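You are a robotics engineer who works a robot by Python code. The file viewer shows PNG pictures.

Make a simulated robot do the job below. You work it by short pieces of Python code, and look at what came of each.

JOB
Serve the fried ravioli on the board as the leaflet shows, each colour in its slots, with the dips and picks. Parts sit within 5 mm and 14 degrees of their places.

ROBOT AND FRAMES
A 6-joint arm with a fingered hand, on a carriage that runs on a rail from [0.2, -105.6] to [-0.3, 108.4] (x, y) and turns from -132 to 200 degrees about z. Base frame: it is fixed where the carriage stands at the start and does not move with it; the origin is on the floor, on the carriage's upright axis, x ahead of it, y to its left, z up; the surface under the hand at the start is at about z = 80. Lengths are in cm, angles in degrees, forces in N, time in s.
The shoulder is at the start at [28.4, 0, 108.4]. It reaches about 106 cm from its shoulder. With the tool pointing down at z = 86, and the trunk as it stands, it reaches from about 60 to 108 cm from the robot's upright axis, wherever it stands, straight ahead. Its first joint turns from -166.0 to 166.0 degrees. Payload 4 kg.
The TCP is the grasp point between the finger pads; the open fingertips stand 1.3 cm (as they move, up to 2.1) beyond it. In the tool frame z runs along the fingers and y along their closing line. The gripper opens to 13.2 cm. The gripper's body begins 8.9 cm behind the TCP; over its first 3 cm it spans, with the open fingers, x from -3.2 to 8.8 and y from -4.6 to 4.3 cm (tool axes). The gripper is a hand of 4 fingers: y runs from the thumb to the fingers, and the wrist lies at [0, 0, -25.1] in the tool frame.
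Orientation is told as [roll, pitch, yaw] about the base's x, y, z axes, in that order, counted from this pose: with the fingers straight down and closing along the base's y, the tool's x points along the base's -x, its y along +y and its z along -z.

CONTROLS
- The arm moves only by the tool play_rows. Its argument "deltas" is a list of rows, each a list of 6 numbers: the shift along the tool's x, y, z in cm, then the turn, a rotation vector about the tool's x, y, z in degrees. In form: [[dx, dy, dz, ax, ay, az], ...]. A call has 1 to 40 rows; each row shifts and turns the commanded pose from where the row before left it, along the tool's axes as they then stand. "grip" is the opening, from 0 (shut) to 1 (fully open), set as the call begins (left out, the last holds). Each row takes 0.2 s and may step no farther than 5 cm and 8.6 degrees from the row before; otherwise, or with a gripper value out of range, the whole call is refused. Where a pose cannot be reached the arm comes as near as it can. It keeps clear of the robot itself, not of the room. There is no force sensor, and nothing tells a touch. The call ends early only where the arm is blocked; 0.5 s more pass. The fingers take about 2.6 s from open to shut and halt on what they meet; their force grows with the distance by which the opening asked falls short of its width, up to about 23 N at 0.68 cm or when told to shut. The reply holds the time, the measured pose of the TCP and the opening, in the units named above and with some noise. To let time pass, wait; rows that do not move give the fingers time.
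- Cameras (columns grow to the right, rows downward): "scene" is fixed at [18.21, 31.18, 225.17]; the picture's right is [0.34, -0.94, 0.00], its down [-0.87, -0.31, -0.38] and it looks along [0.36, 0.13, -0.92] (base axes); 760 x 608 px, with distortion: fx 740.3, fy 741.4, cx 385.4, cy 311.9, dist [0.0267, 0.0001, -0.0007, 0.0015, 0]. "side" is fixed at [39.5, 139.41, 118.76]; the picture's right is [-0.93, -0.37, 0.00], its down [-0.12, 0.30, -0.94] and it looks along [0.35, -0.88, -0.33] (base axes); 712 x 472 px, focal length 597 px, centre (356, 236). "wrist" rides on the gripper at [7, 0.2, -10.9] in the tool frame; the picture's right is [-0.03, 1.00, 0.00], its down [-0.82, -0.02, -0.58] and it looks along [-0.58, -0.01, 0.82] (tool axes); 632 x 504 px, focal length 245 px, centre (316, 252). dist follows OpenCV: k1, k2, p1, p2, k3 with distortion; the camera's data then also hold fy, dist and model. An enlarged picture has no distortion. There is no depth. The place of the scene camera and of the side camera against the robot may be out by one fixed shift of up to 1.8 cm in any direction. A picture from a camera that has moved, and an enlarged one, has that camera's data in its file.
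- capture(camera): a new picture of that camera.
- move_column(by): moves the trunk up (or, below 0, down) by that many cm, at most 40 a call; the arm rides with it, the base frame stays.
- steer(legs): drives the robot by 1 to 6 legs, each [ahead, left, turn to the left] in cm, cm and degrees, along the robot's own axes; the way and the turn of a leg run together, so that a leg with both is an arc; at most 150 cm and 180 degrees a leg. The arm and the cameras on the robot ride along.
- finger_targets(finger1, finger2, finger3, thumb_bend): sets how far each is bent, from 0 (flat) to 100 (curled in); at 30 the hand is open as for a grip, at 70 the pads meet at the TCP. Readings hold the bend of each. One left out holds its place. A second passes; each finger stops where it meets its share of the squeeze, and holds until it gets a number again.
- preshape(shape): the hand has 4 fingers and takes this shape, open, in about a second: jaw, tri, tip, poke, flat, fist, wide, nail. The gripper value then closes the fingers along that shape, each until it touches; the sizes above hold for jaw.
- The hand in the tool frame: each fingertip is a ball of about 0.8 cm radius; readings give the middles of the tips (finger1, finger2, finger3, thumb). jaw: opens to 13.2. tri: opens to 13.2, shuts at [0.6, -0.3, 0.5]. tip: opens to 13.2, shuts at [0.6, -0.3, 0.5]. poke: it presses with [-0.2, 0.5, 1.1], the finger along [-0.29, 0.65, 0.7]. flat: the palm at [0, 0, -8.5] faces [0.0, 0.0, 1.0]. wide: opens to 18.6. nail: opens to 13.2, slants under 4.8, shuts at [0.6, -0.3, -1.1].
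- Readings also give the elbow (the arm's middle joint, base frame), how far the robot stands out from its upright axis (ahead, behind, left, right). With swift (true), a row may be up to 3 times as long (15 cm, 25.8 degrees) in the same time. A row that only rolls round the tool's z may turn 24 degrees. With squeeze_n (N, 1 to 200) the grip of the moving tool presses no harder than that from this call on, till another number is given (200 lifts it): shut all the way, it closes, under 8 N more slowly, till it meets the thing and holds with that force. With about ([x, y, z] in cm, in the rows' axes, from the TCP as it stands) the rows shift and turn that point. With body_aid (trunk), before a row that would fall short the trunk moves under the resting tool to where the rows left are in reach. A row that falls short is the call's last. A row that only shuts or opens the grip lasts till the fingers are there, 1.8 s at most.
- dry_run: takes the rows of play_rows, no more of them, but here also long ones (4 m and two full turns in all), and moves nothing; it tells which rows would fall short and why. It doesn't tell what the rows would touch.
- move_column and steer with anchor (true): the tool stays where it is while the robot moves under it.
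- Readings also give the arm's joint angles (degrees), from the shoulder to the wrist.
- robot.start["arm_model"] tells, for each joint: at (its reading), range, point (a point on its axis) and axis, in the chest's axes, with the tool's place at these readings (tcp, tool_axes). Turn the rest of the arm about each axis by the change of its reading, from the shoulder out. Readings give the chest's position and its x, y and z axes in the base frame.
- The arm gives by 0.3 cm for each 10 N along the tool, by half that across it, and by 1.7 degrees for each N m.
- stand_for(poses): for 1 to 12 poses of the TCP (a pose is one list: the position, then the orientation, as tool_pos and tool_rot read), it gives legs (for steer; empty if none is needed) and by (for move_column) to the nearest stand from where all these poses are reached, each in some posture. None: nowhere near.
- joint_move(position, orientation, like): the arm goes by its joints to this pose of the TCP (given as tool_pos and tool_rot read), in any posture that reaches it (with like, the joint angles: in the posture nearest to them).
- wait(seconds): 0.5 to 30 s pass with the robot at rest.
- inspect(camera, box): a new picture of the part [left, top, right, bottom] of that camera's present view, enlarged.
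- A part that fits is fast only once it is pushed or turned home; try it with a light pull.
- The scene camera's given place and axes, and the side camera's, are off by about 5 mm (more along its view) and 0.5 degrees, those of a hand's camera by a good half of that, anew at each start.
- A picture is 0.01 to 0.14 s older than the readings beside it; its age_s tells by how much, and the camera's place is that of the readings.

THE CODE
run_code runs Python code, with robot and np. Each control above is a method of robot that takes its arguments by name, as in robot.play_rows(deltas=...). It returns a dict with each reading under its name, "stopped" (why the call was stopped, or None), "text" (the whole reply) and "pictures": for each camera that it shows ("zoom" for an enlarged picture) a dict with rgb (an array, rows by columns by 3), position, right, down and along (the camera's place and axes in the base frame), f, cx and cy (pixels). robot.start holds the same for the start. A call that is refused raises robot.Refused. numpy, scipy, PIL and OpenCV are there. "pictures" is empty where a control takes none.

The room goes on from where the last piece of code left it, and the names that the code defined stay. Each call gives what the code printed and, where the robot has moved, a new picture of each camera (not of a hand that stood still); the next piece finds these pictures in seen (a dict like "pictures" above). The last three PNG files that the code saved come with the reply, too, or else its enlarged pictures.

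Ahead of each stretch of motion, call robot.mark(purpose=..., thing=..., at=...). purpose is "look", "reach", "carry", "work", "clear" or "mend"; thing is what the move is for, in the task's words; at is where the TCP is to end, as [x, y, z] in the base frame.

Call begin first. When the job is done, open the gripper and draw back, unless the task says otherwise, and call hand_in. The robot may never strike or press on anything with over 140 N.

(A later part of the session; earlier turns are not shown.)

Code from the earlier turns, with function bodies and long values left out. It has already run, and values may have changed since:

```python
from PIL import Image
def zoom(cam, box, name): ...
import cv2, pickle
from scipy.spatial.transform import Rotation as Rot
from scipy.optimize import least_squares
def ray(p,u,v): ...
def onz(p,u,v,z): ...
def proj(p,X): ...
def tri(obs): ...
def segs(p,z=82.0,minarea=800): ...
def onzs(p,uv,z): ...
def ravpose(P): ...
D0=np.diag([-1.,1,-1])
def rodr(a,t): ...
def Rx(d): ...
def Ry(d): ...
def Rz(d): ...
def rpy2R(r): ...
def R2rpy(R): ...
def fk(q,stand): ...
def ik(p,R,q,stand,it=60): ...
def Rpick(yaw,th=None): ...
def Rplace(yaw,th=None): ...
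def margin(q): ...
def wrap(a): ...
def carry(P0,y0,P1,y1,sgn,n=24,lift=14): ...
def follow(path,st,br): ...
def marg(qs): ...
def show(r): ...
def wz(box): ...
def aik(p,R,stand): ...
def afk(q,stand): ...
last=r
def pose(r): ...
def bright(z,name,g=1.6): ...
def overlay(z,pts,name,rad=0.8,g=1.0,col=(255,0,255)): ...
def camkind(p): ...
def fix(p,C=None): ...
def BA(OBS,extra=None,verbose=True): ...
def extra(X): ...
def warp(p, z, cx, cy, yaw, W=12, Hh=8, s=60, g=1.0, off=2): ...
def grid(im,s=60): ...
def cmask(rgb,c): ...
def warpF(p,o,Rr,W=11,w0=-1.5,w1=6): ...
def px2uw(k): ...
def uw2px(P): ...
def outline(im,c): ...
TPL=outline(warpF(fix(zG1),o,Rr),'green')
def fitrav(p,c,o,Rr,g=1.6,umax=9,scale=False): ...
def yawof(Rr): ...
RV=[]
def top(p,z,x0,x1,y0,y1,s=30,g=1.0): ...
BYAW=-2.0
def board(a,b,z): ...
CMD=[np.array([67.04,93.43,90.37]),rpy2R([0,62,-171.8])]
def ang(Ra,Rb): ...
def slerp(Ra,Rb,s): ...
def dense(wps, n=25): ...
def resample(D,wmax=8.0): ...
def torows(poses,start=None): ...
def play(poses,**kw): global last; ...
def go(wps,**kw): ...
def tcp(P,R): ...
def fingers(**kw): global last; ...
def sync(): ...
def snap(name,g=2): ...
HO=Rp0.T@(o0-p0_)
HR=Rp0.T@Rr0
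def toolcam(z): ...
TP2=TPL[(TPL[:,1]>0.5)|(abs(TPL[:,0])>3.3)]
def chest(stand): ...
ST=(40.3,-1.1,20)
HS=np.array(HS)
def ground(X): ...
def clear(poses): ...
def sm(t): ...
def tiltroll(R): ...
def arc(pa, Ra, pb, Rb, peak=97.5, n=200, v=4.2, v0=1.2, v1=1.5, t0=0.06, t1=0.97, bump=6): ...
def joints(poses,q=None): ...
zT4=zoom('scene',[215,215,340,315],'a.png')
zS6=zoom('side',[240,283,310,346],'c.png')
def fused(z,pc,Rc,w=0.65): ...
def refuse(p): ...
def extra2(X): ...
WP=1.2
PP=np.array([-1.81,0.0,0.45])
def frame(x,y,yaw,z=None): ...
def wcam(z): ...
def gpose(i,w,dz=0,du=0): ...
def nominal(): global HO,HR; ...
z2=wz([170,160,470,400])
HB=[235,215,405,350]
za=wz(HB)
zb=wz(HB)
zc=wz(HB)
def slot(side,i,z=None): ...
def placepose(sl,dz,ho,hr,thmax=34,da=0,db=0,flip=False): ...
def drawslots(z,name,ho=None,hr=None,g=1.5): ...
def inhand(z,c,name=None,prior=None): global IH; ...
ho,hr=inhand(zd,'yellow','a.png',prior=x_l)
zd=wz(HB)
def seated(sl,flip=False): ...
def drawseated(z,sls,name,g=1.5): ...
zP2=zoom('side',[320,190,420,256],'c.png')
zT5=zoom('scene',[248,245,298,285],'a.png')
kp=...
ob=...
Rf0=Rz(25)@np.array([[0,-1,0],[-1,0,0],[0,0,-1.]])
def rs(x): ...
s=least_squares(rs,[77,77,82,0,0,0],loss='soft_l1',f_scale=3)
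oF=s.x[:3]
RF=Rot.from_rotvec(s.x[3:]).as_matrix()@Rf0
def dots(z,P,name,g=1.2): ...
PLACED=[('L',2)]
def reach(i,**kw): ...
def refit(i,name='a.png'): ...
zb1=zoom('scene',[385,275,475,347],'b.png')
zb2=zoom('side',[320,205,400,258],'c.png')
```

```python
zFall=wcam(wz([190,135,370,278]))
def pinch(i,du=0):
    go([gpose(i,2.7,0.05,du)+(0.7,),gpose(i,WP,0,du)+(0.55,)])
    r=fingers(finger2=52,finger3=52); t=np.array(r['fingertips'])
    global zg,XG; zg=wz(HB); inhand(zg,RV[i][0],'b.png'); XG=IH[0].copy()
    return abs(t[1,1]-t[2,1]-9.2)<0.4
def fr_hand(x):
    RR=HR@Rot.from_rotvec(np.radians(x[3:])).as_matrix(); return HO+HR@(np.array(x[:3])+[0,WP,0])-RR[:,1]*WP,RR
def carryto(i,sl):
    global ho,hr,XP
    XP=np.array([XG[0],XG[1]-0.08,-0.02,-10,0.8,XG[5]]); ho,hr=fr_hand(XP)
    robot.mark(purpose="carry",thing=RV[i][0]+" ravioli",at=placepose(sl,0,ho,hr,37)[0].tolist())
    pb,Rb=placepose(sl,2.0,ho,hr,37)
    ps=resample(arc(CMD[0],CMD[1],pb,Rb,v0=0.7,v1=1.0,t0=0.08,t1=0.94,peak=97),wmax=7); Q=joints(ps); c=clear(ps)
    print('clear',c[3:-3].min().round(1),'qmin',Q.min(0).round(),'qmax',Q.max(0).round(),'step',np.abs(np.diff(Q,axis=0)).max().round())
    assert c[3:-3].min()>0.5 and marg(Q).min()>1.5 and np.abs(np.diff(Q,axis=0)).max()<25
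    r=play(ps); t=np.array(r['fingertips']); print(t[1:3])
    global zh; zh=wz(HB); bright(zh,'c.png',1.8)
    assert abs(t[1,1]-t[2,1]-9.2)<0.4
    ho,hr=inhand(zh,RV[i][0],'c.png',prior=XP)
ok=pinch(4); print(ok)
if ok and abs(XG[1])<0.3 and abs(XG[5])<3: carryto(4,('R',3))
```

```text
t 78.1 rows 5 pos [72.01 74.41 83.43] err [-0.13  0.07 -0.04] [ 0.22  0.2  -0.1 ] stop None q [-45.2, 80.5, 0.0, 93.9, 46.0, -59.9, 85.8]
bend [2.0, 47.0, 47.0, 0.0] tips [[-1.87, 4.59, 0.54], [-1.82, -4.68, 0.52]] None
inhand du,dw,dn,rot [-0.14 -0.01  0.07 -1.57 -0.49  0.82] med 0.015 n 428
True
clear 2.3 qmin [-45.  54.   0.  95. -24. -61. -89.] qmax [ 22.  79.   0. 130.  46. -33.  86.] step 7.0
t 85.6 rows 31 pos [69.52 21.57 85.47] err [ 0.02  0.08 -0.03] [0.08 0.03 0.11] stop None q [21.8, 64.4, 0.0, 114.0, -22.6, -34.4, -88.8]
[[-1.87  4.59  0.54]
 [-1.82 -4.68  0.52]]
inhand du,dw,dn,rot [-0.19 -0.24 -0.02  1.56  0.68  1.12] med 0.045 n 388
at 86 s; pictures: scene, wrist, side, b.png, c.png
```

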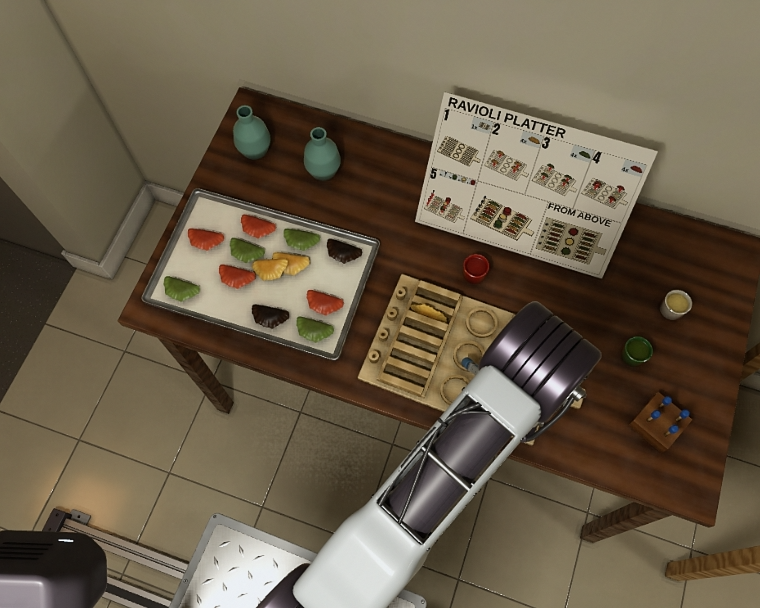

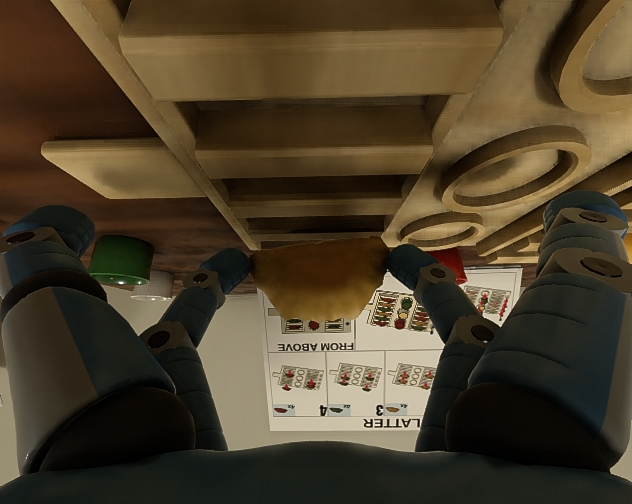

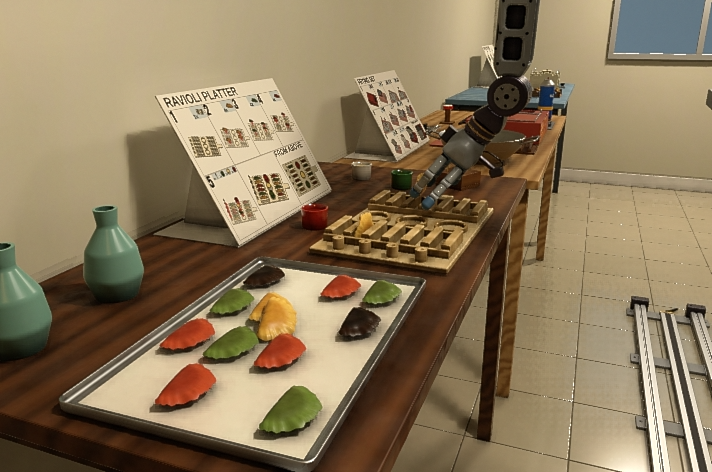

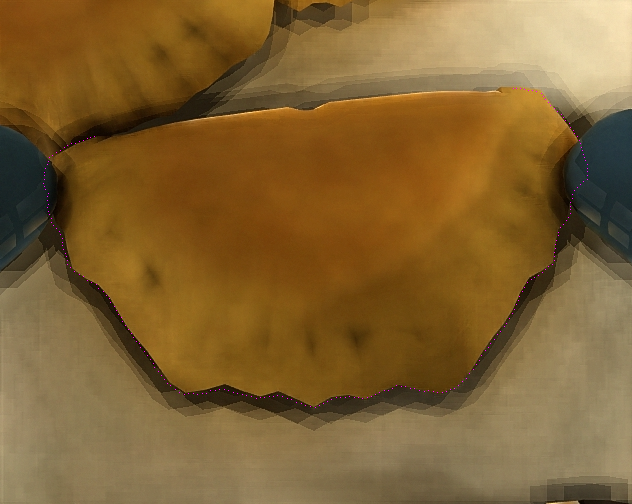

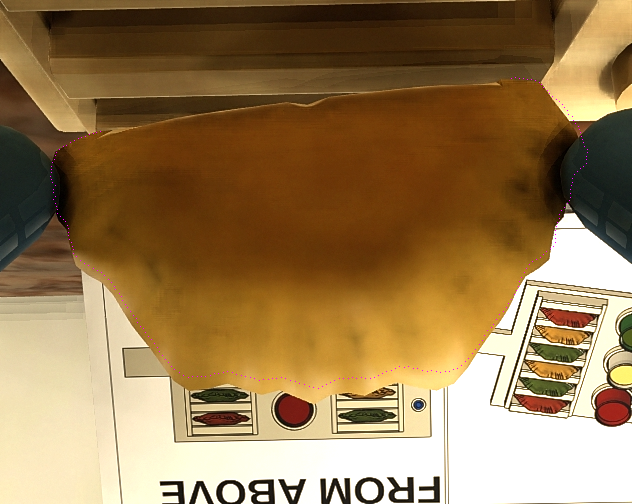

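```python
from scipy.ndimage import gaussian_filter1d, map_coordinates
Ts=gaussian_filter1d(TPL,2,axis=0,mode='wrap'); Tn=gaussian_filter1d(TPL,6,axis=0,mode='wrap',order=1); Tn=np.stack([Tn[:,1],-Tn[:,0]],1); Tn/=np.linalg.norm(Tn,axis=1)[:,None]
Tn*=np.sign(((Ts-[0,2])*Tn).sum(1))[:,None]
def edgefit(views,fr,x0,wt,sel,rng=(12,6,4),name=None,g=1.8):
    # views: list of cameras (with rgb); fr(x)->(o,R)
    P=Ts[sel][::3]; N=Tn[sel][::3]; x=np.array(x0,float); x0=x.copy()
    labs=[cv2.GaussianBlur(np.log(q['rgb'].astype(np.float32)+12),(0,0),1.0) for q in views]
    for rg in rng:
        o,RR=fr(x); obs=[]
        for q,L in zip(views,labs):
            a=proj(q,o+P@RR[:,:2].T); t=proj(q,o+(P+0.01*np.stack([-N[:,1],N[:,0]],1))@RR[:,:2].T)-a; n=np.stack([t[:,1],-t[:,0]],1); n/=np.linalg.norm(n,axis=1)[:,None]
            s=np.arange(-rg,rg+.1,0.5); pts=a[:,None]+s[None,:,None]*n[:,None]
            def smp(pp): return np.stack([map_coordinates(L[...,c],[pp[...,1],pp[...,0]],order=1,mode='nearest') for c in range(3)],-1)
            d=smp(pts+n[:,None])-smp(pts-n[:,None]); dm=d.mean(-1,keepdims=True)
            G=np.sqrt(9*((d-dm)**2).sum(-1)+dm[...,0]**2)*np.exp(-(s/rg)**2*0.5); j=G.argmax(1); w=np.clip(G.max(1)/0.35,0,1)
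            obs.append((q,a+s[j][:,None]*n,n,w))
        def res(x):
            o,RR=fr(x); r=[]
            for q,b,n,w in obs:
                e=((proj(q,o+P@RR[:,:2].T)-b)*n).sum(1); f=rg/4; r.append(w*f*np.sign(e)*np.sqrt(np.log1p((e/f)**2)))
            return np.r_[np.concatenate(r),(x-x0)*wt]
        sol=least_squares(res,x); x=sol.x
    o,RR=fr(x); med=np.median(np.abs(sol.fun[:-len(x)]))
    if name:
        ims=[]
        for q in views:
            im=np.clip(q['rgb'].astype(float)*g,0,255).astype(np.uint8)
            for uv in proj(q,o+P@RR[:,:2].T): cv2.circle(im,tuple(uv.round().astype(int).tolist()),0,(255,0,255),-1)
            ims.append(im[:472,:712])
        Image.fromarray(np.hstack(ims)).save(name)
    return x,med
SELH=(Ts[:,1]>2.1)|((Ts[:,1]<0.4)&(abs(Ts[:,0])>3.4))
def inhand2(z,prior=None,name=None):
    x0=np.array([-0.1,-0.05,0.03,-2,0.3,0]) if prior is None else prior
    x,med=edgefit([toolcam(z)],fr_hand,x0,np.array([5,5,60,0.1,2,0.1]),SELH,name=name)
    print('inhand',x,'med',round(med,2)); return x,med
for z in (za,zb,zc,zg): inhand2(z)
XP2,_=inhand2(zh,XP,'a.png'); ho,hr=fr_hand(XP2)
zP2=zoom('side',[385,165,475,225],'c.png'); drawslots(zP2,'c.png',ho,hr)
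zP1=wz([170,110,470,350]); drawslots(zP1,'b.png',ho,hr)
```

```text
inhand [-0.05 -0.02  0.08 -4.3   0.38  0.2 ] med 0.51
inhand [-0.12 -0.04  0.04 -5.25  0.3   0.12] med 0.49
inhand [-0.13 -0.08 -0.01 -8.19  0.79  0.33] med 0.44
inhand [-0.15 -0.03  0.03 -1.87  0.23  0.73] med 0.43
inhand [-0.16 -0.14 -0.05 -8.15  0.89  0.86] med 0.46
at 86 s; pictures: a.png, c.png, b.png
```

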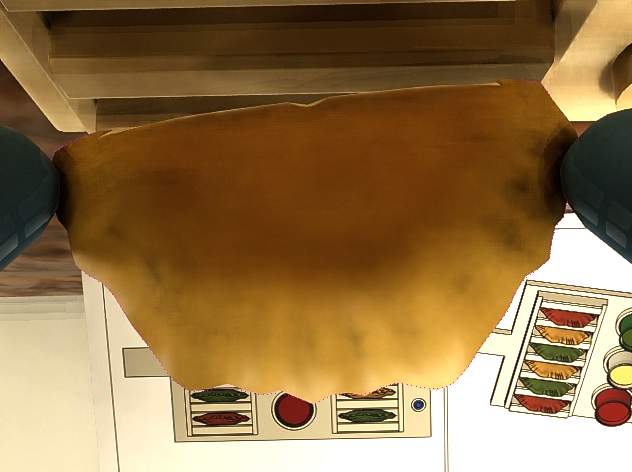

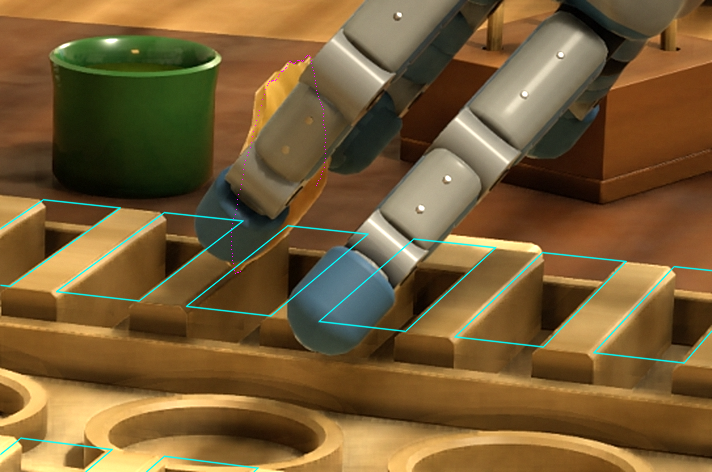

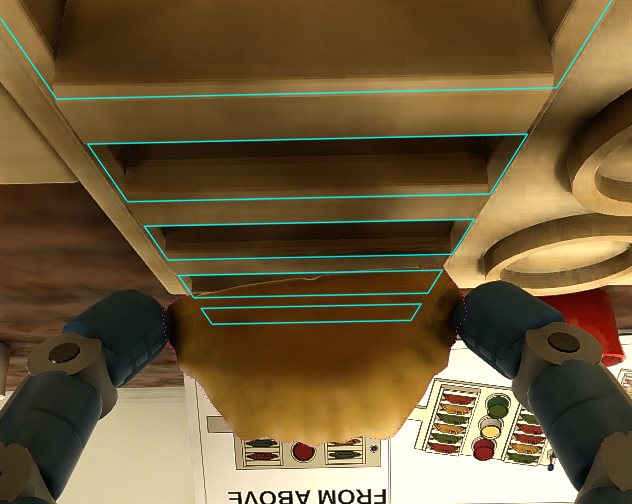

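```python
CMD[0]=CMD[0]+np.array([0.02,0.08,-0.03])
def setdown(c,sl,**kw):
    pa,Ra=placepose(sl,1.6,ho,hr,37,**kw); pb,Rb=placepose(sl,0,ho,hr,37,**kw); print('theta',round(tiltroll(Rb)[1],1))
    robot.mark(purpose="carry",thing=c+" ravioli",at=pb.tolist())
    go([(pa,Ra,0.6),(pb,Rb,0.5)])
    robot.mark(purpose="clear",thing=c+" ravioli",at=(CMD[0]+[0,0,4]).tolist())
    fingers(finger2=44.6,finger3=44.6); PLACED.append(sl)
    z=wz(HB); drawseated(z,[sl],'a.png',2)
setdown('yellow',('R',3))
zT5=zoom('scene',[235,235,315,299],'b.png'); zS6=zoom('side',[230,283,320,343],'c.png')
```

```text
theta 34.2
t 86.7 rows 4 pos [69.37 21.54 83.46] err [-0.08  0.05 -0.09] [ 0.08 -0.11 -0.11] stop None q [21.6, 66.6, 0.0, 112.0, -21.6, -33.0, -89.1]
bend [2.0, 44.0, 44.0, 0.0] tips [[-1.74, 5.04, 0.47], [-1.81, -5.07, 0.46]] None
at 88 s; pictures: scene, wrist, side, a.png, b.png, c.png
```

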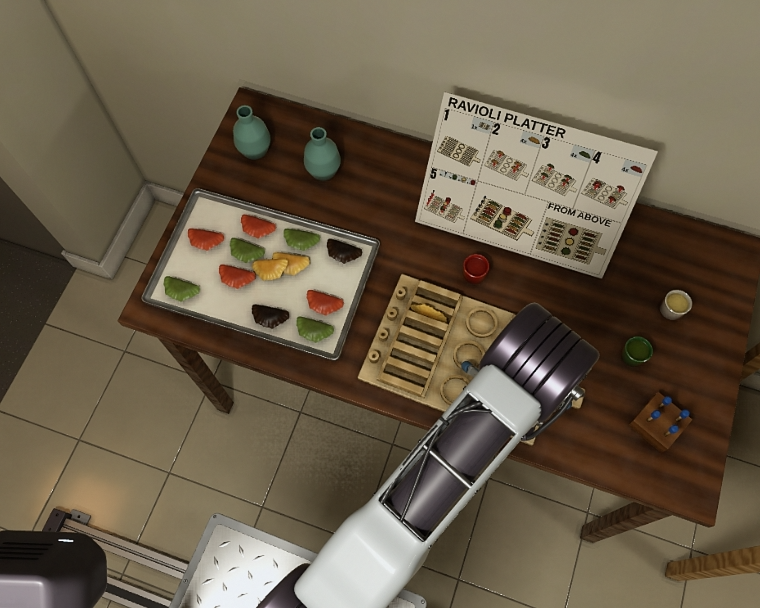

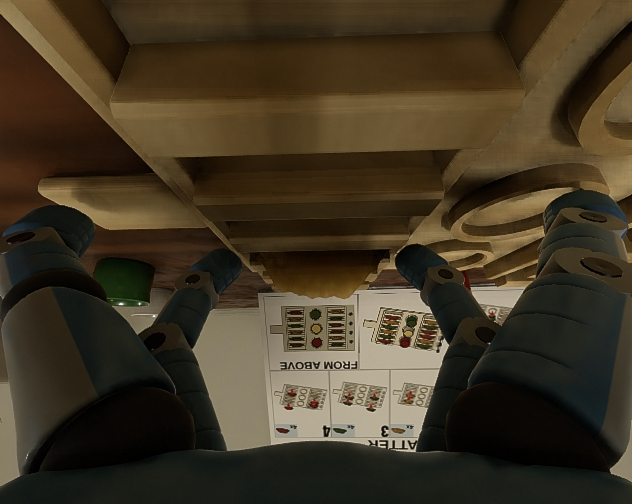

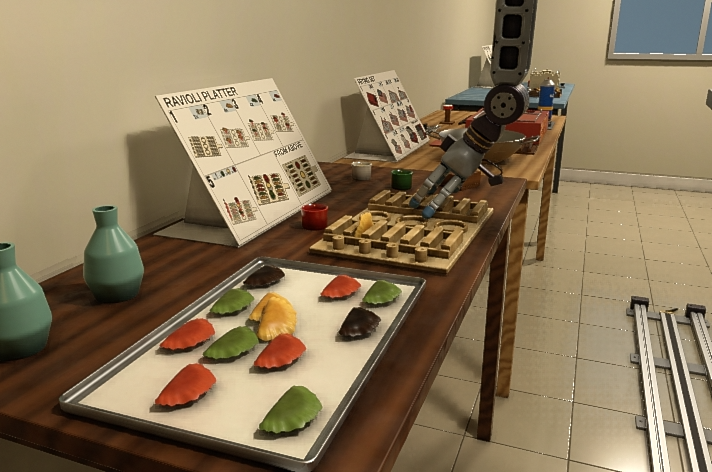

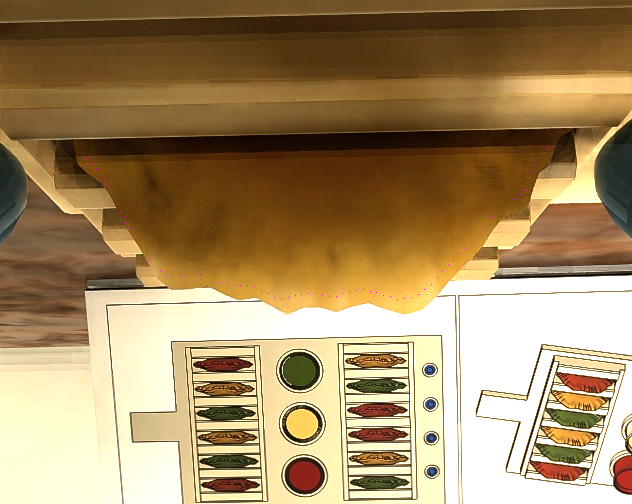

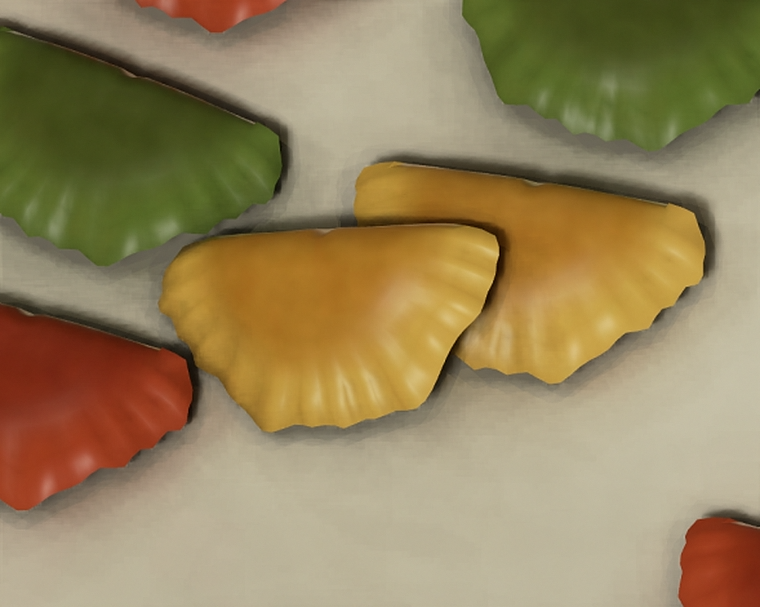

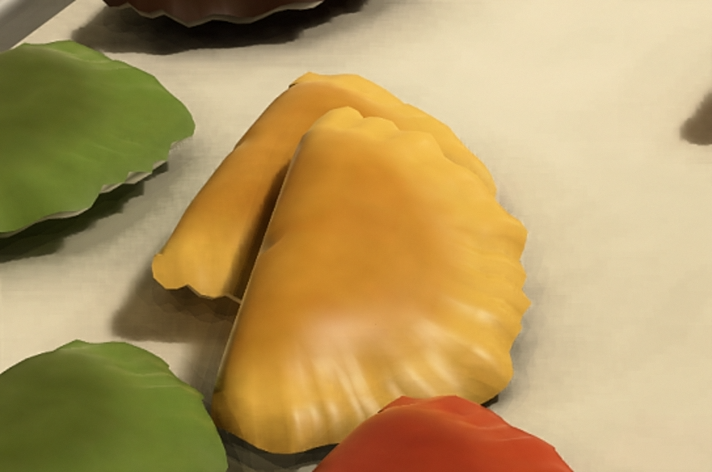

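```python
def frF(x): return oF+x[:3],Rot.from_rotvec(np.radians(x[3:])).as_matrix()@RF
ob=[(zT5,'fP',495,238),(zT5,'c2',418,408),(zT5,'c1',268,431),(zT5,'tM',160,305),(zT5,'fM',182,248),(zT5,'notch',323,229),(zS6,'fP',335,110),(zS6,'tM',275,452),(zS6,'c1',505,385),(zS6,'c2',526,230),(zS6,'notch',264,246),(zS6,'fM',212,410)]
s=least_squares(rs,[77,77,82,0,0,0],loss='soft_l1',f_scale=3); print(s.fun.round(0)); oF=s.x[:3]; RF=Rot.from_rotvec(s.x[3:]).as_matrix()@Rf0; print(oF,RF)
for k in kp:
    o_=[(fix(z),u,v) for z,kk,u,v in ob if kk==k]; print(k,oF+RF@np.array(kp[k]),tri(o_))
dots(zT5,(oF+TP2@RF[:,:2].T)[::8],'a.png'); dots(zS6,(oF+TP2@RF[:,:2].T)[::8],'b.png')
zTray3=zoom('scene',[150,195,375,375],'c.png')
Image.fromarray(grid(top(fix(zTray3),81.7,60,90,57,92,s=26),26)).save('c.png')
```

```text
[  0.  -1.   1.   2.  -4.   0.   3.  -0.   1.  -7.  -1.  -3.  -5.   2.  15.   0.   1.   1.   3.  -0.   3. -20.  -5.   2.]
[76.64 78.51 82.44] [[ 0.22 -0.93  0.31]
 [-0.94 -0.28 -0.17]
 [ 0.24 -0.25 -0.94]]
fP [77.32 74.76 83.33] (array([77.25, 74.74, 83.37]), [0.02, 0.02])
c2 [73.34 75.15 81.96] (array([73.37, 75.19, 81.97]), [0.01, 0.01])
c1 [72.08 78.56 80.95] (array([72.13, 78.48, 80.91]), [0.01, 0.01])
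tM [74.2  81.91 81.04] (array([74.28, 82.03, 81.03]), [0.12, 0.12])
fM [75.64 81.97 81.5 ] (array([75.52, 81.93, 81.51]), [0.06, 0.06])
notch [76.37 78.61 83.1 ] (array([76.44, 78.66, 82.75]), [0.01, 0.01])
at 88 s; pictures: a.png, b.png, c.png
```

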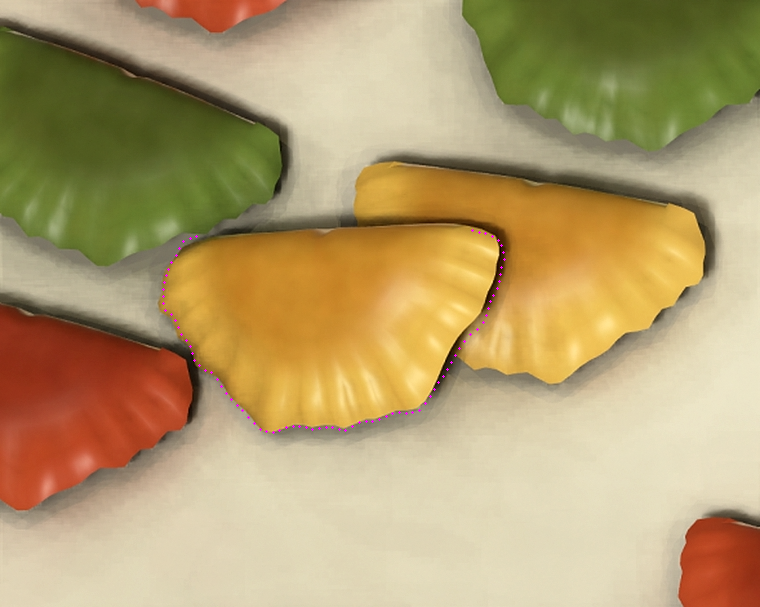

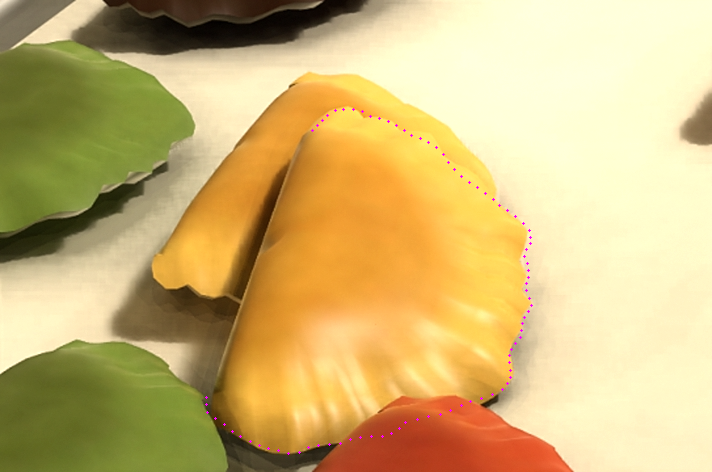

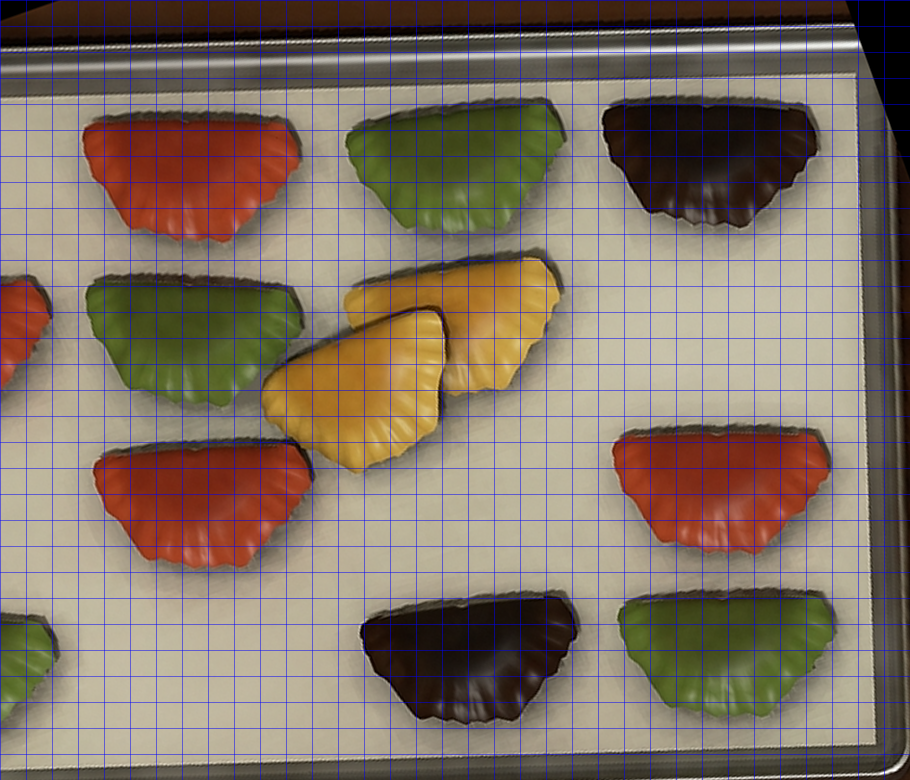

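```python
um=1.1
Fb=oF+RF@np.array([um,-0.85,0]); Cb=oF+RF@np.array([um,4.42+0.85,0]); Cb[2]=81.68; print(Fb,Cb)
yv=(Fb-Cb)/np.linalg.norm(Fb-Cb); hz=np.cross([0,0,1.],yv); hz/=np.linalg.norm(hz); dn=np.cross(hz,yv); dn*=-np.sign(dn[2])
zv=np.cos(np.radians(30))*dn+np.sin(np.radians(30))*hz; Rm_=np.array([np.cross(yv,zv),yv,zv]).T; Pm=(Fb+Cb)/2; print(Rm_,np.linalg.det(Rm_))
pm=tcp(Pm,Rm_); print(aik(pm+[0,0,5],Rm_,ST),aik(pm,Rm_,ST))
print((HS[:,:3]@Rm_.T+pm-np.outer(HS[:,3],[0,0,1]))[6:].round(1))
q0=joints([(CMD[0]+[0,0,8],CMD[1])])[0]; q1=aik(pm+[0,0,6],Rm_,ST)[0]
path=[afk(q0+(q1-q0)*s,ST)[:2] for s in np.linspace(0,1,15)]; print(q0,q1,clear(path).round(1))
# flipped pick and pitch path
Rpk=Rpick(4+5.6); ppk=tcp(np.array([72.7,74.3,81.65]),Rpk); Rpl=Rz(BYAW+180)@Ry(-34)@D0; ppl=tcp(slot('R',5,86.2),Rpl)
print(aik(ppk,Rpk,ST),aik(ppl,Rpl,ST))
def arc2(pa,Ra,pb,Rb,peak=93,v=4,v0=0.7,v1=1.0,t0=0.08,t1=0.94,n=200):
    Pa=pa+Ra@PP; Pb=pb+Rb@PP; out=[]; c1=(peak*8-Pa[2]-Pb[2])/6
    for t in np.linspace(0,1,n):
        s=sm((t-t0)/(t1-t0)); P=Pa+(Pb-Pa)*s; P[2]=(1-t)**3*Pa[2]+3*t*(1-t)*c1+t**3*Pb[2]; R=slerp(Ra,Rb,s)
        out.append((P-R@PP,R,min(v,v0+0.6*np.linalg.norm(P-Pa),v1+0.6*np.linalg.norm(P-Pb))))
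    return out
ps=resample(arc2(ppk,Rpk,ppl,Rpl),wmax=6); Q=joints(ps,aik(ppk,Rpk,ST)[0]); print(clear(ps).round(1)); print(Q.round()[::2])
```

```text
[77.67 77.71 82.92] [72.   75.98 81.68]
[[-0.35  0.94  0.02]
 [ 0.8   0.29  0.53]
 [ 0.49  0.2  -0.85]] 1.0
[array([-23.52,  70.35,   0.  ,  76.49,  60.15,  33.66, -49.29]), array([ -23.52,   70.35,    0.  ,   76.49, -119.85,  -33.66,  130.71])] [array([-23.52,  76.28,   0.  ,  72.23,  62.38,  32.86, -51.95]), array([ -23.52,   76.28,    0.  ,   72.23, -117.62,  -32.86,  128.05])]
[[83.2 81.5 87.2]
 [63.7 75.6 83. ]
 [82.  80.1 88.6]
 [64.8 74.9 84.8]
 [79.6 78.1 90. ]
 [67.1 74.3 87.3]
 [76.4 75.9 92.6]
 [78.1 71.9 90.2]
 [69.8 73.9 91.2]
 [71.6 69.9 88.7]
 [71.5 78.  95.3]
 [75.3 68.8 90.2]
 [75.3 67.4 92.3]
 [73.8 68.5 94.6]
 [73.6 64.7 97.8]]
[ 21.95  55.75   0.   117.57 -25.38 -28.05 -84.91] [-23.52  69.21   0.    77.2   59.6   33.88 -48.62] [ 4.8  4.   3.   1.9  1.   0.1 -0.6 -1.3 -1.8 -2.2 -2.4  1.3  1.7  2.6  3.8]
[array([ -40.46,   80.37,    0.  ,   96.56, -149.45,   61.35,  -91.73]), array([-40.46,  80.37,   0.  ,  96.56,  30.55, -61.35,  88.27])] [array([14.56, 78.75,  0.  , 62.09, -7.96, 72.56, 81.  ]), array([ 14.56,  78.75,   0.  ,  62.09, 172.04, -72.56, -99.  ])]
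[-0.9  1.   3.9  5.8  6.9  7.7  8.4  6.9  5.5  5.7  5.8  5.9  5.8  5.7  5.5  5.1  4.6  3.8  2.2  0.1 -1.2]
[[ -40.   79.    0.   98. -149.   61.  -92.]
 [ -39.   71.    0.  105. -150.   58.  -92.]
 [ -32.   61.    0.  113. -157.   45.  -91.]
 [ -24.   55.    0.  116. -163.   30.  -91.]
 [ -16.   51.    0.  115. -171.   13.  -89.]
 [  -8.   50.    0.  111. -157.   -4. -109.]
 [  -2.   52.    0.  104. -173.  -21.  -98.]
 [   4.   57.    0.   95. -178.  -38.  -98.]
 [   9.   63.    0.   83. -183.  -55.  -98.]
 [  14.   74.    0.   67. -187.  -71.  -99.]
 [  15.   79.    0.   62. -188.  -73.  -99.]]
at 88 s; pictures: none, as the robot has not moved
```

```python
zv=np.cos(np.radians(30))*dn-np.sin(np.radians(30))*hz; yv2=-yv; Rm_=np.array([np.cross(yv2,zv),yv2,zv]).T; print(Rm_)
pm=tcp(Pm,Rm_); print(aik(pm,Rm_,ST)); print((HS[:,:3]@Rm_.T+pm-np.outer(HS[:,3],[0,0,1]))[[6,7,8,9,14,15,16,17,18]].round(1))
for h0,h1 in((10,7),(13,8)):
    q0=joints([(CMD[0]+[0,2,h0],CMD[1])])[0]; q1=aik(pm+[0,0,h1],Rm_,ST)[0]
    path=[afk(q0+(q1-q0)*s,ST)[:2] for s in np.linspace(0,1,15)]; print(q0,q1,clear(path).round(1))
def arc2(pa,Ra,pb,Rb,peak=93,v=4,v0=0.7,v1=1.0,t0=0.08,t1=0.94,n=200,bow=0):
    Pa=pa+Ra@PP; Pb=pb+Rb@PP; out=[]; c1=(peak*8-Pa[2]-Pb[2])/6
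    for t in np.linspace(0,1,n):
        s=sm((t-t0)/(t1-t0)); P=Pa+(Pb-Pa)*s; P[2]=(1-t)**3*Pa[2]+3*t*(1-t)*c1+t**3*Pb[2]; R=Rx(bow*np.sin(np.pi*s))@slerp(Ra,Rb,s)
        out.append((P-R@PP,R,min(v,v0+0.6*np.linalg.norm(P-Pa),v1+0.6*np.linalg.norm(P-Pb))))
    return out
ps=resample(arc2(ppk,Rpk,ppl,Rpl,bow=-25,peak=95,v=3),wmax=6); Q=joints(ps,aik(ppk,Rpk,ST)[0]); print(clear(ps).round(1)); print(Q.round()[::2])
```

```text
[[ 0.15 -0.94  0.32]
 [-0.86 -0.29 -0.43]
 [ 0.49 -0.2  -0.85]]
[array([ -41.89,   83.02,    0.  ,   54.42,  -41.27,   53.32, -124.54]), array([-41.89,  83.02,   0.  ,  54.42, 138.73, -53.32,  55.46])]
[[64.9 71.7 83. ]
 [84.4 77.6 87.2]
 [65.4 72.9 84.8]
 [82.7 78.1 88.6]
 [75.5 78.5 92.6]
 [74.8 82.8 90.2]
 [72.3 73.9 95.2]
 [70.7 83.8 90.2]
 [69.9 84.9 92.3]]
[ 19.6   52.77   0.   119.97 -23.   -27.4  -84.96] [ -41.89   74.55    0.     61.41  -40.56   54.45 -125.74] [ 6.8  5.   3.5  2.2  1.1  0.2 -0.4  1.5  1.3  2.   2.2  2.5  3.1  3.8  4.8]
[ 19.6   48.63   0.   121.42 -25.24 -24.95 -82.47] [ -41.89   73.43    0.     62.16  -40.39   54.72 -126.03] [9.8 8.  6.3 4.9 3.7 2.7 2.  1.4 6.1 4.1 4.  4.2 4.5 5.1 5.8]
[-0.9  0.9  3.6  5.7  6.9  7.7  8.3  8.7  9.   9.3  9.4  9.7  9.8  6.3  6.3  6.3  6.1  5.9  5.7  5.3  4.7  3.8  2.1  0.  -1.2]
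[[ -40.   79.    0.   98. -149.   61.  -92.]
 [ -40.   72.    0.  103. -149.   59.  -93.]
 [ -37.   63.    0.  110. -145.   49. -102.]
 [ -34.   57.    0.  112. -135.   38. -117.]
 [ -31.   54.    0.  112. -116.   29. -140.]
 [ -26.   52.    0.  110.  -89.   26. -170.]
 [ -21.   51.    0.  107.  -64.   28. -198.]
 [ -14.   52.    0.  103.  -44.   32. -221.]
 [  -6.   54.    0.   98.  -29.   38. -241.]
 [   2.   58.    0.   91.  -17.   48. -257.]
 [   9.   65.    0.   80.  -11.   60. -270.]
 [  14.   74.    0.   66.   -8.   72. -279.]
 [  15.   79.    0.   62.   -8.   73. -279.]]
at 88 s; pictures: none, as the robot has not moved
```

```python
zv=np.cos(np.radians(30))*dn+np.sin(np.radians(30))*hz; Rm_=np.array([np.cross(yv,zv),yv,zv]).T; pm=tcp(Pm,Rm_)
up=CMD[0]+[0,3,14.5]; q0=joints([(up,CMD[1])])[0]; q1=aik(pm+[0,0,7],Rm_,ST)[0]
path=[afk(q0+(q1-q0)*s,ST)[:2] for s in np.linspace(0,1,15)]; c=clear(path); print(q0,q1,c.round(1)); assert c.min()>2
def jmove(p,R,q):
    global last
    r=robot.joint_move(position=p.tolist(),orientation=R2rpy(R).tolist(),like=q.tolist()); last=r; CMD[0],CMD[1]=p.copy(),R.copy()
    pp,RR=pose(r); print('t',r['time'],'pos',pp,'err',pp-p,np.degrees(Rot.from_matrix(RR@R.T).as_rotvec()),r['stopped'],r['joint angles']); assert not r['stopped']
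robot.mark(purpose="mend",thing="fallen yellow ravioli",at=pm.tolist())
go([(CMD[0]+[0,0,3.5],CMD[1],2),(up,CMD[1],4)])
fingers(finger2=53.5,finger3=53.5)
jmove(pm+[0,0,7],Rm_,q1)
z2=wz([170,140,470,380])
dots(z2,(oF+TP2@RF[:,:2].T)[::8],'a.png',1.6)
zb1=zoom('scene',[480,330,570,402],'b.png'); drawseated(zb1,[('R',3)],'b.png',1.2)
```

```text
[ 18.39  46.43   0.   122.61 -24.56 -23.93 -81.91] [-23.52  68.08   0.    77.88  59.02  34.11 -47.92] [11.3 10.   8.7  7.4  6.2  5.   3.9  2.9  2.   1.2  1.3  3.8  3.8  4.1  4.8]
Traceback (most recent call last):
  File "code54", line 4, in <module>
    path=[afk(q0+(q1-q0)*s,ST)[:2] for s in np.linspace(0,1,15)]; c=clear(path); print(q0,q1,c.round(1)); assert c.min()>2
                                                                                                                 ^^^^^^^^^
AssertionError
at 88 s; pictures: none, as the robot has not moved
```

```python
q1=aik(pm+[0,0,9],Rm_,ST)[0]
path=[afk(q0+(q1-q0)*s,ST)[:2] for s in np.linspace(0,1,15)]; c=clear(path); print(c.round(1)); assert c.min()>2
def jmove(p,R,q):
    global last
    r=robot.joint_move(position=p.tolist(),orientation=R2rpy(R).tolist(),like=q.tolist()); last=r; CMD[0],CMD[1]=p.copy(),R.copy()
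    pp,RR=pose(r); print('t',r['time'],'pos',pp,'err',pp-p,np.degrees(Rot.from_matrix(RR@R.T).as_rotvec()),r['stopped'],r['joint angles']); assert not r['stopped']
robot.mark(purpose="mend",thing="fallen yellow ravioli",at=pm.tolist())
go([(CMD[0]+[0,0,3.5],CMD[1],2),(up,CMD[1],4)])
fingers(finger2=53.5,finger3=53.5)
jmove(pm+[0,0,9],Rm_,q1)
go([(pm+[0,0,2.2],Rm_,2)])
z2=wz([170,140,470,380]); p,R=CMD; tips=np.array(last['fingertips'])[1:3]; print(tips)
dots(z2,np.vstack([(oF+TP2@RF[:,:2].T)[::8],tips@R.T+p,tips@R.T+p-[0,0,2.2]]),'a.png',1.6)
zb1=zoom('scene',[480,330,570,402],'b.png'); drawseated(zb1,[('R',3)],'b.png',1.2)
```

```text
[11.3 10.1  8.9  7.8  6.6  5.6  4.6  3.8  3.   2.4  2.6  5.3  5.5  6.   6.8]
t 89.1 rows 5 pos [69.28 24.39 98.15] err [-0.17 -0.1   0.1 ] [ 0.08 -0.11 -0.11] stop None q [18.1, 46.1, 0.0, 123.3, -23.9, -24.4, -82.5]
bend [2.0, 51.0, 51.0, 0.0] tips [[-1.74, 3.92, 0.44], [-1.74, -3.93, 0.44]] None
t 93.3 pos [74.15 78.14 92.61] err [-0.04  0.09  0.04] [-0.25  0.06  0.21] None [-24.0, 65.7, 0.0, 79.1, 57.4, 34.7, -46.0]
t 94.5 rows 4 pos [74.08 77.93 85.76] err [-0.11 -0.12 -0.01] [-0.12  0.02  0.26] stop None q [-23.9, 73.4, 0.0, 74.5, 61.3, 33.2, -50.9]
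[[-1.77  3.55  0.51]
 [-1.88 -3.58  0.52]]
at 95 s; pictures: scene, wrist, side, a.png, b.png
```

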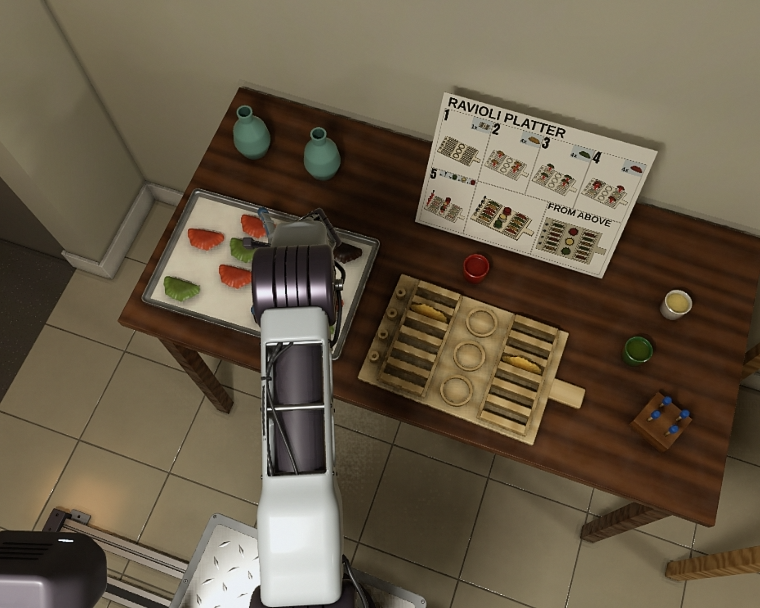

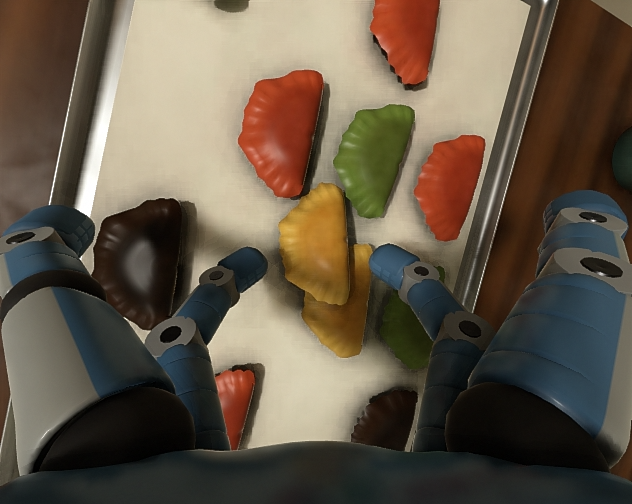

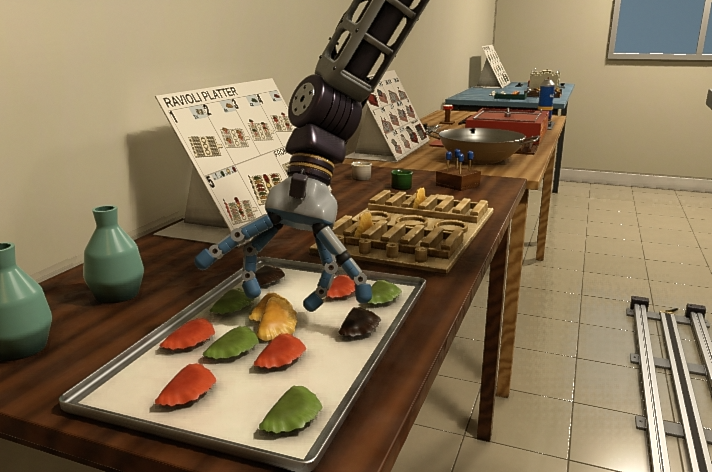

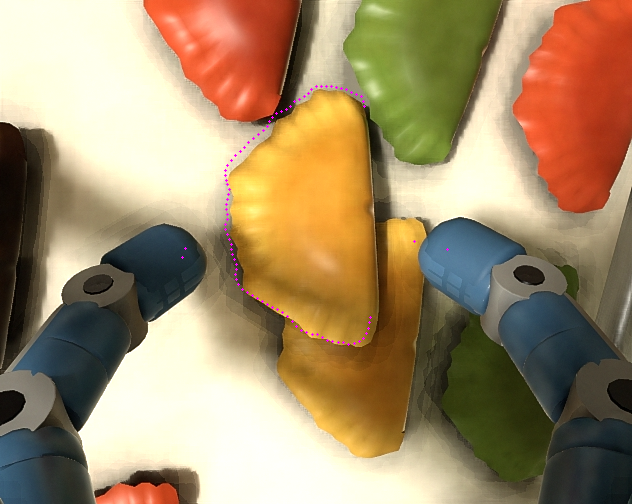

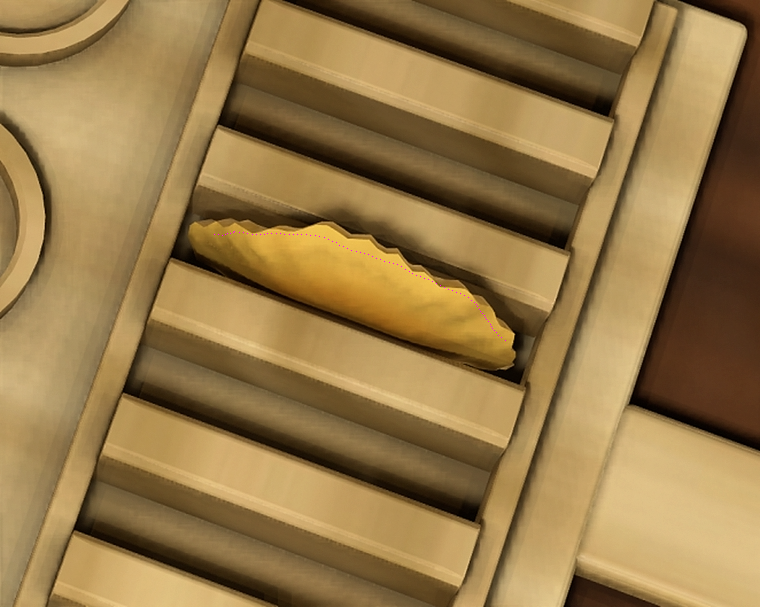

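```python
pm2=pm+[0.05,-0.1,0]
go([(pm2,Rm_,0.7)],squeeze_n=7)
fingers(finger2=63,finger3=63)
zz=wz([200,170,440,360]); bright(zz,'a.png',1.5)
t=np.array(last['fingertips']); print(t[1,1]-t[2,1])
if 5.0<t[1,1]-t[2,1]<6.3:
    pe=pm2+[-2.7,-4.2,0]
    robot.mark(purpose="mend",thing="fallen yellow ravioli",at=pe.tolist())
    go([(pm2+[0,0,0.6],Rm_,0.5),(pm2+[-1.3,-1.8,0.9],Rm_,1.0),(pe+[0,0,0.7],Rm_,1.0),(pe+[0,0,0.05],Rm_,0.5)])
    zz=wz([200,170,440,360]); bright(zz,'b.png',1.5); print(last['fingertips'][1:3])
```

```text
t 95.7 rows 4 pos [74.12 77.87 83.44] err [-0.12 -0.08 -0.13] [-0.12  0.02  0.16] stop None q [-23.8, 76.1, 0.0, 72.5, 62.2, 32.9, -52.0]
bend [2.0, 58.0, 58.0, 0.0] tips [[-1.76, 2.86, 0.58], [-1.78, -2.84, 0.62]] None
5.699999999999999
t 99.1 rows 8 pos [71.57 73.87 83.68] err [0.03 0.12 0.06] [-0.12  0.02  0.36] stop None q [-21.2, 72.7, 0.0, 82.2, 70.0, 31.4, -64.0]
[[-1.76, 2.56, 0.63], [-1.82, -2.64, 0.58]]
at 99 s; pictures: scene, wrist, side, a.png, b.png
```

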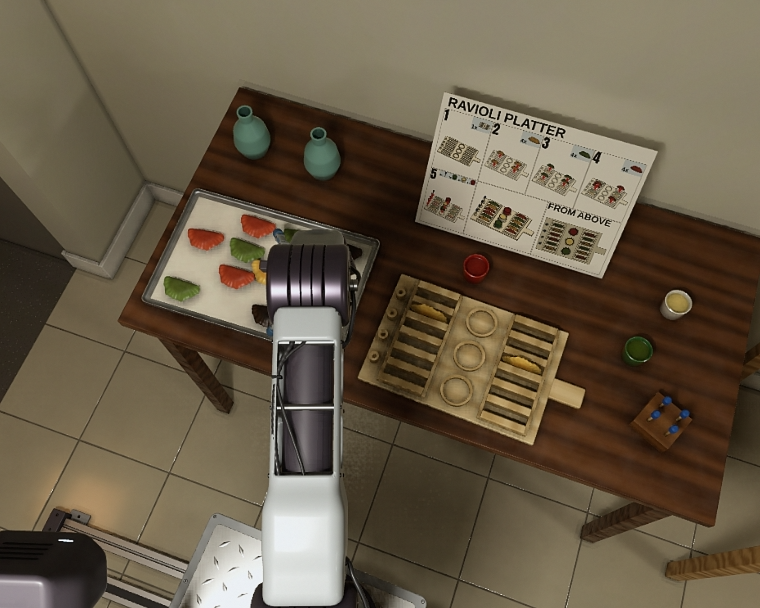

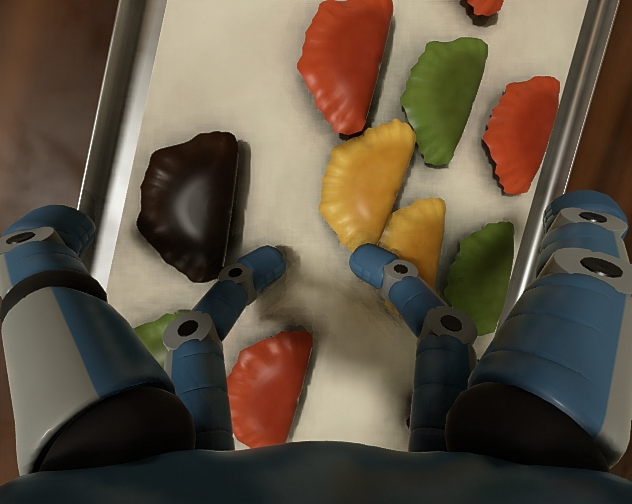

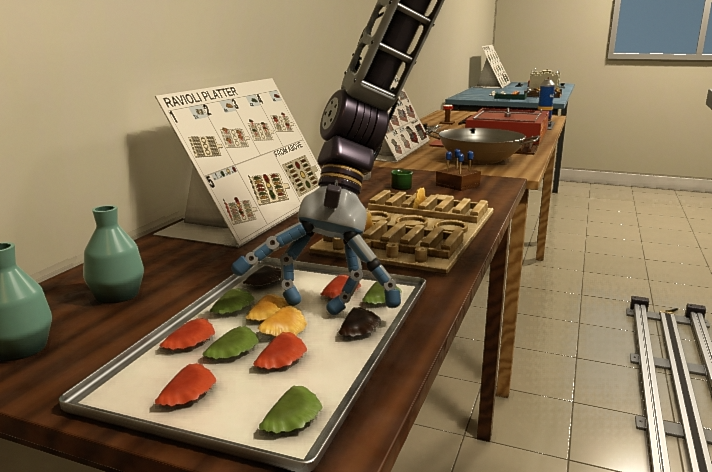

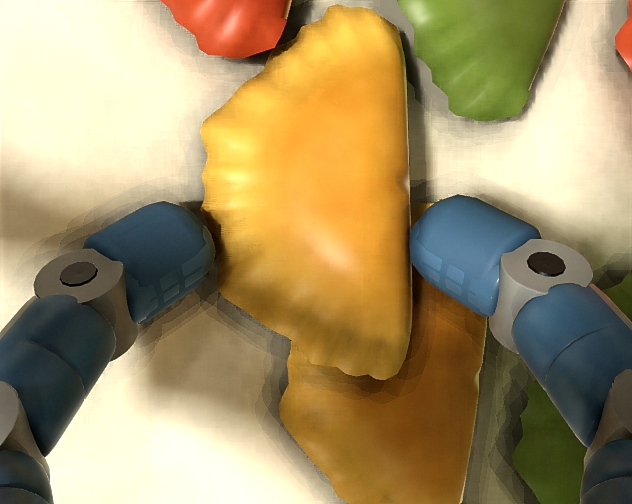

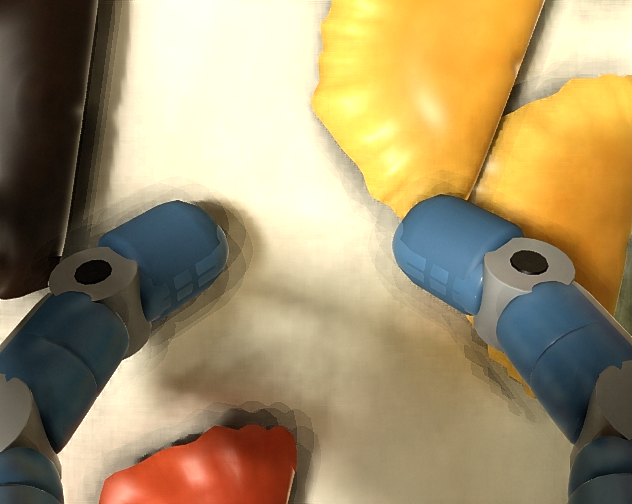

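```python
z2=wz([270,50,520,330]); bright(z2,'a.png',1.1); z2c=wcam(z2)
zS6=zoom('side',[225,285,325,351],'b.png')
zf=wcam(seen['wrist'])
Image.fromarray(grid(top(zf,81.55,64,88,62,92,s=30),30)).save('c.png')
```

```text
at 99 s; pictures: a.png, b.png, c.png
```

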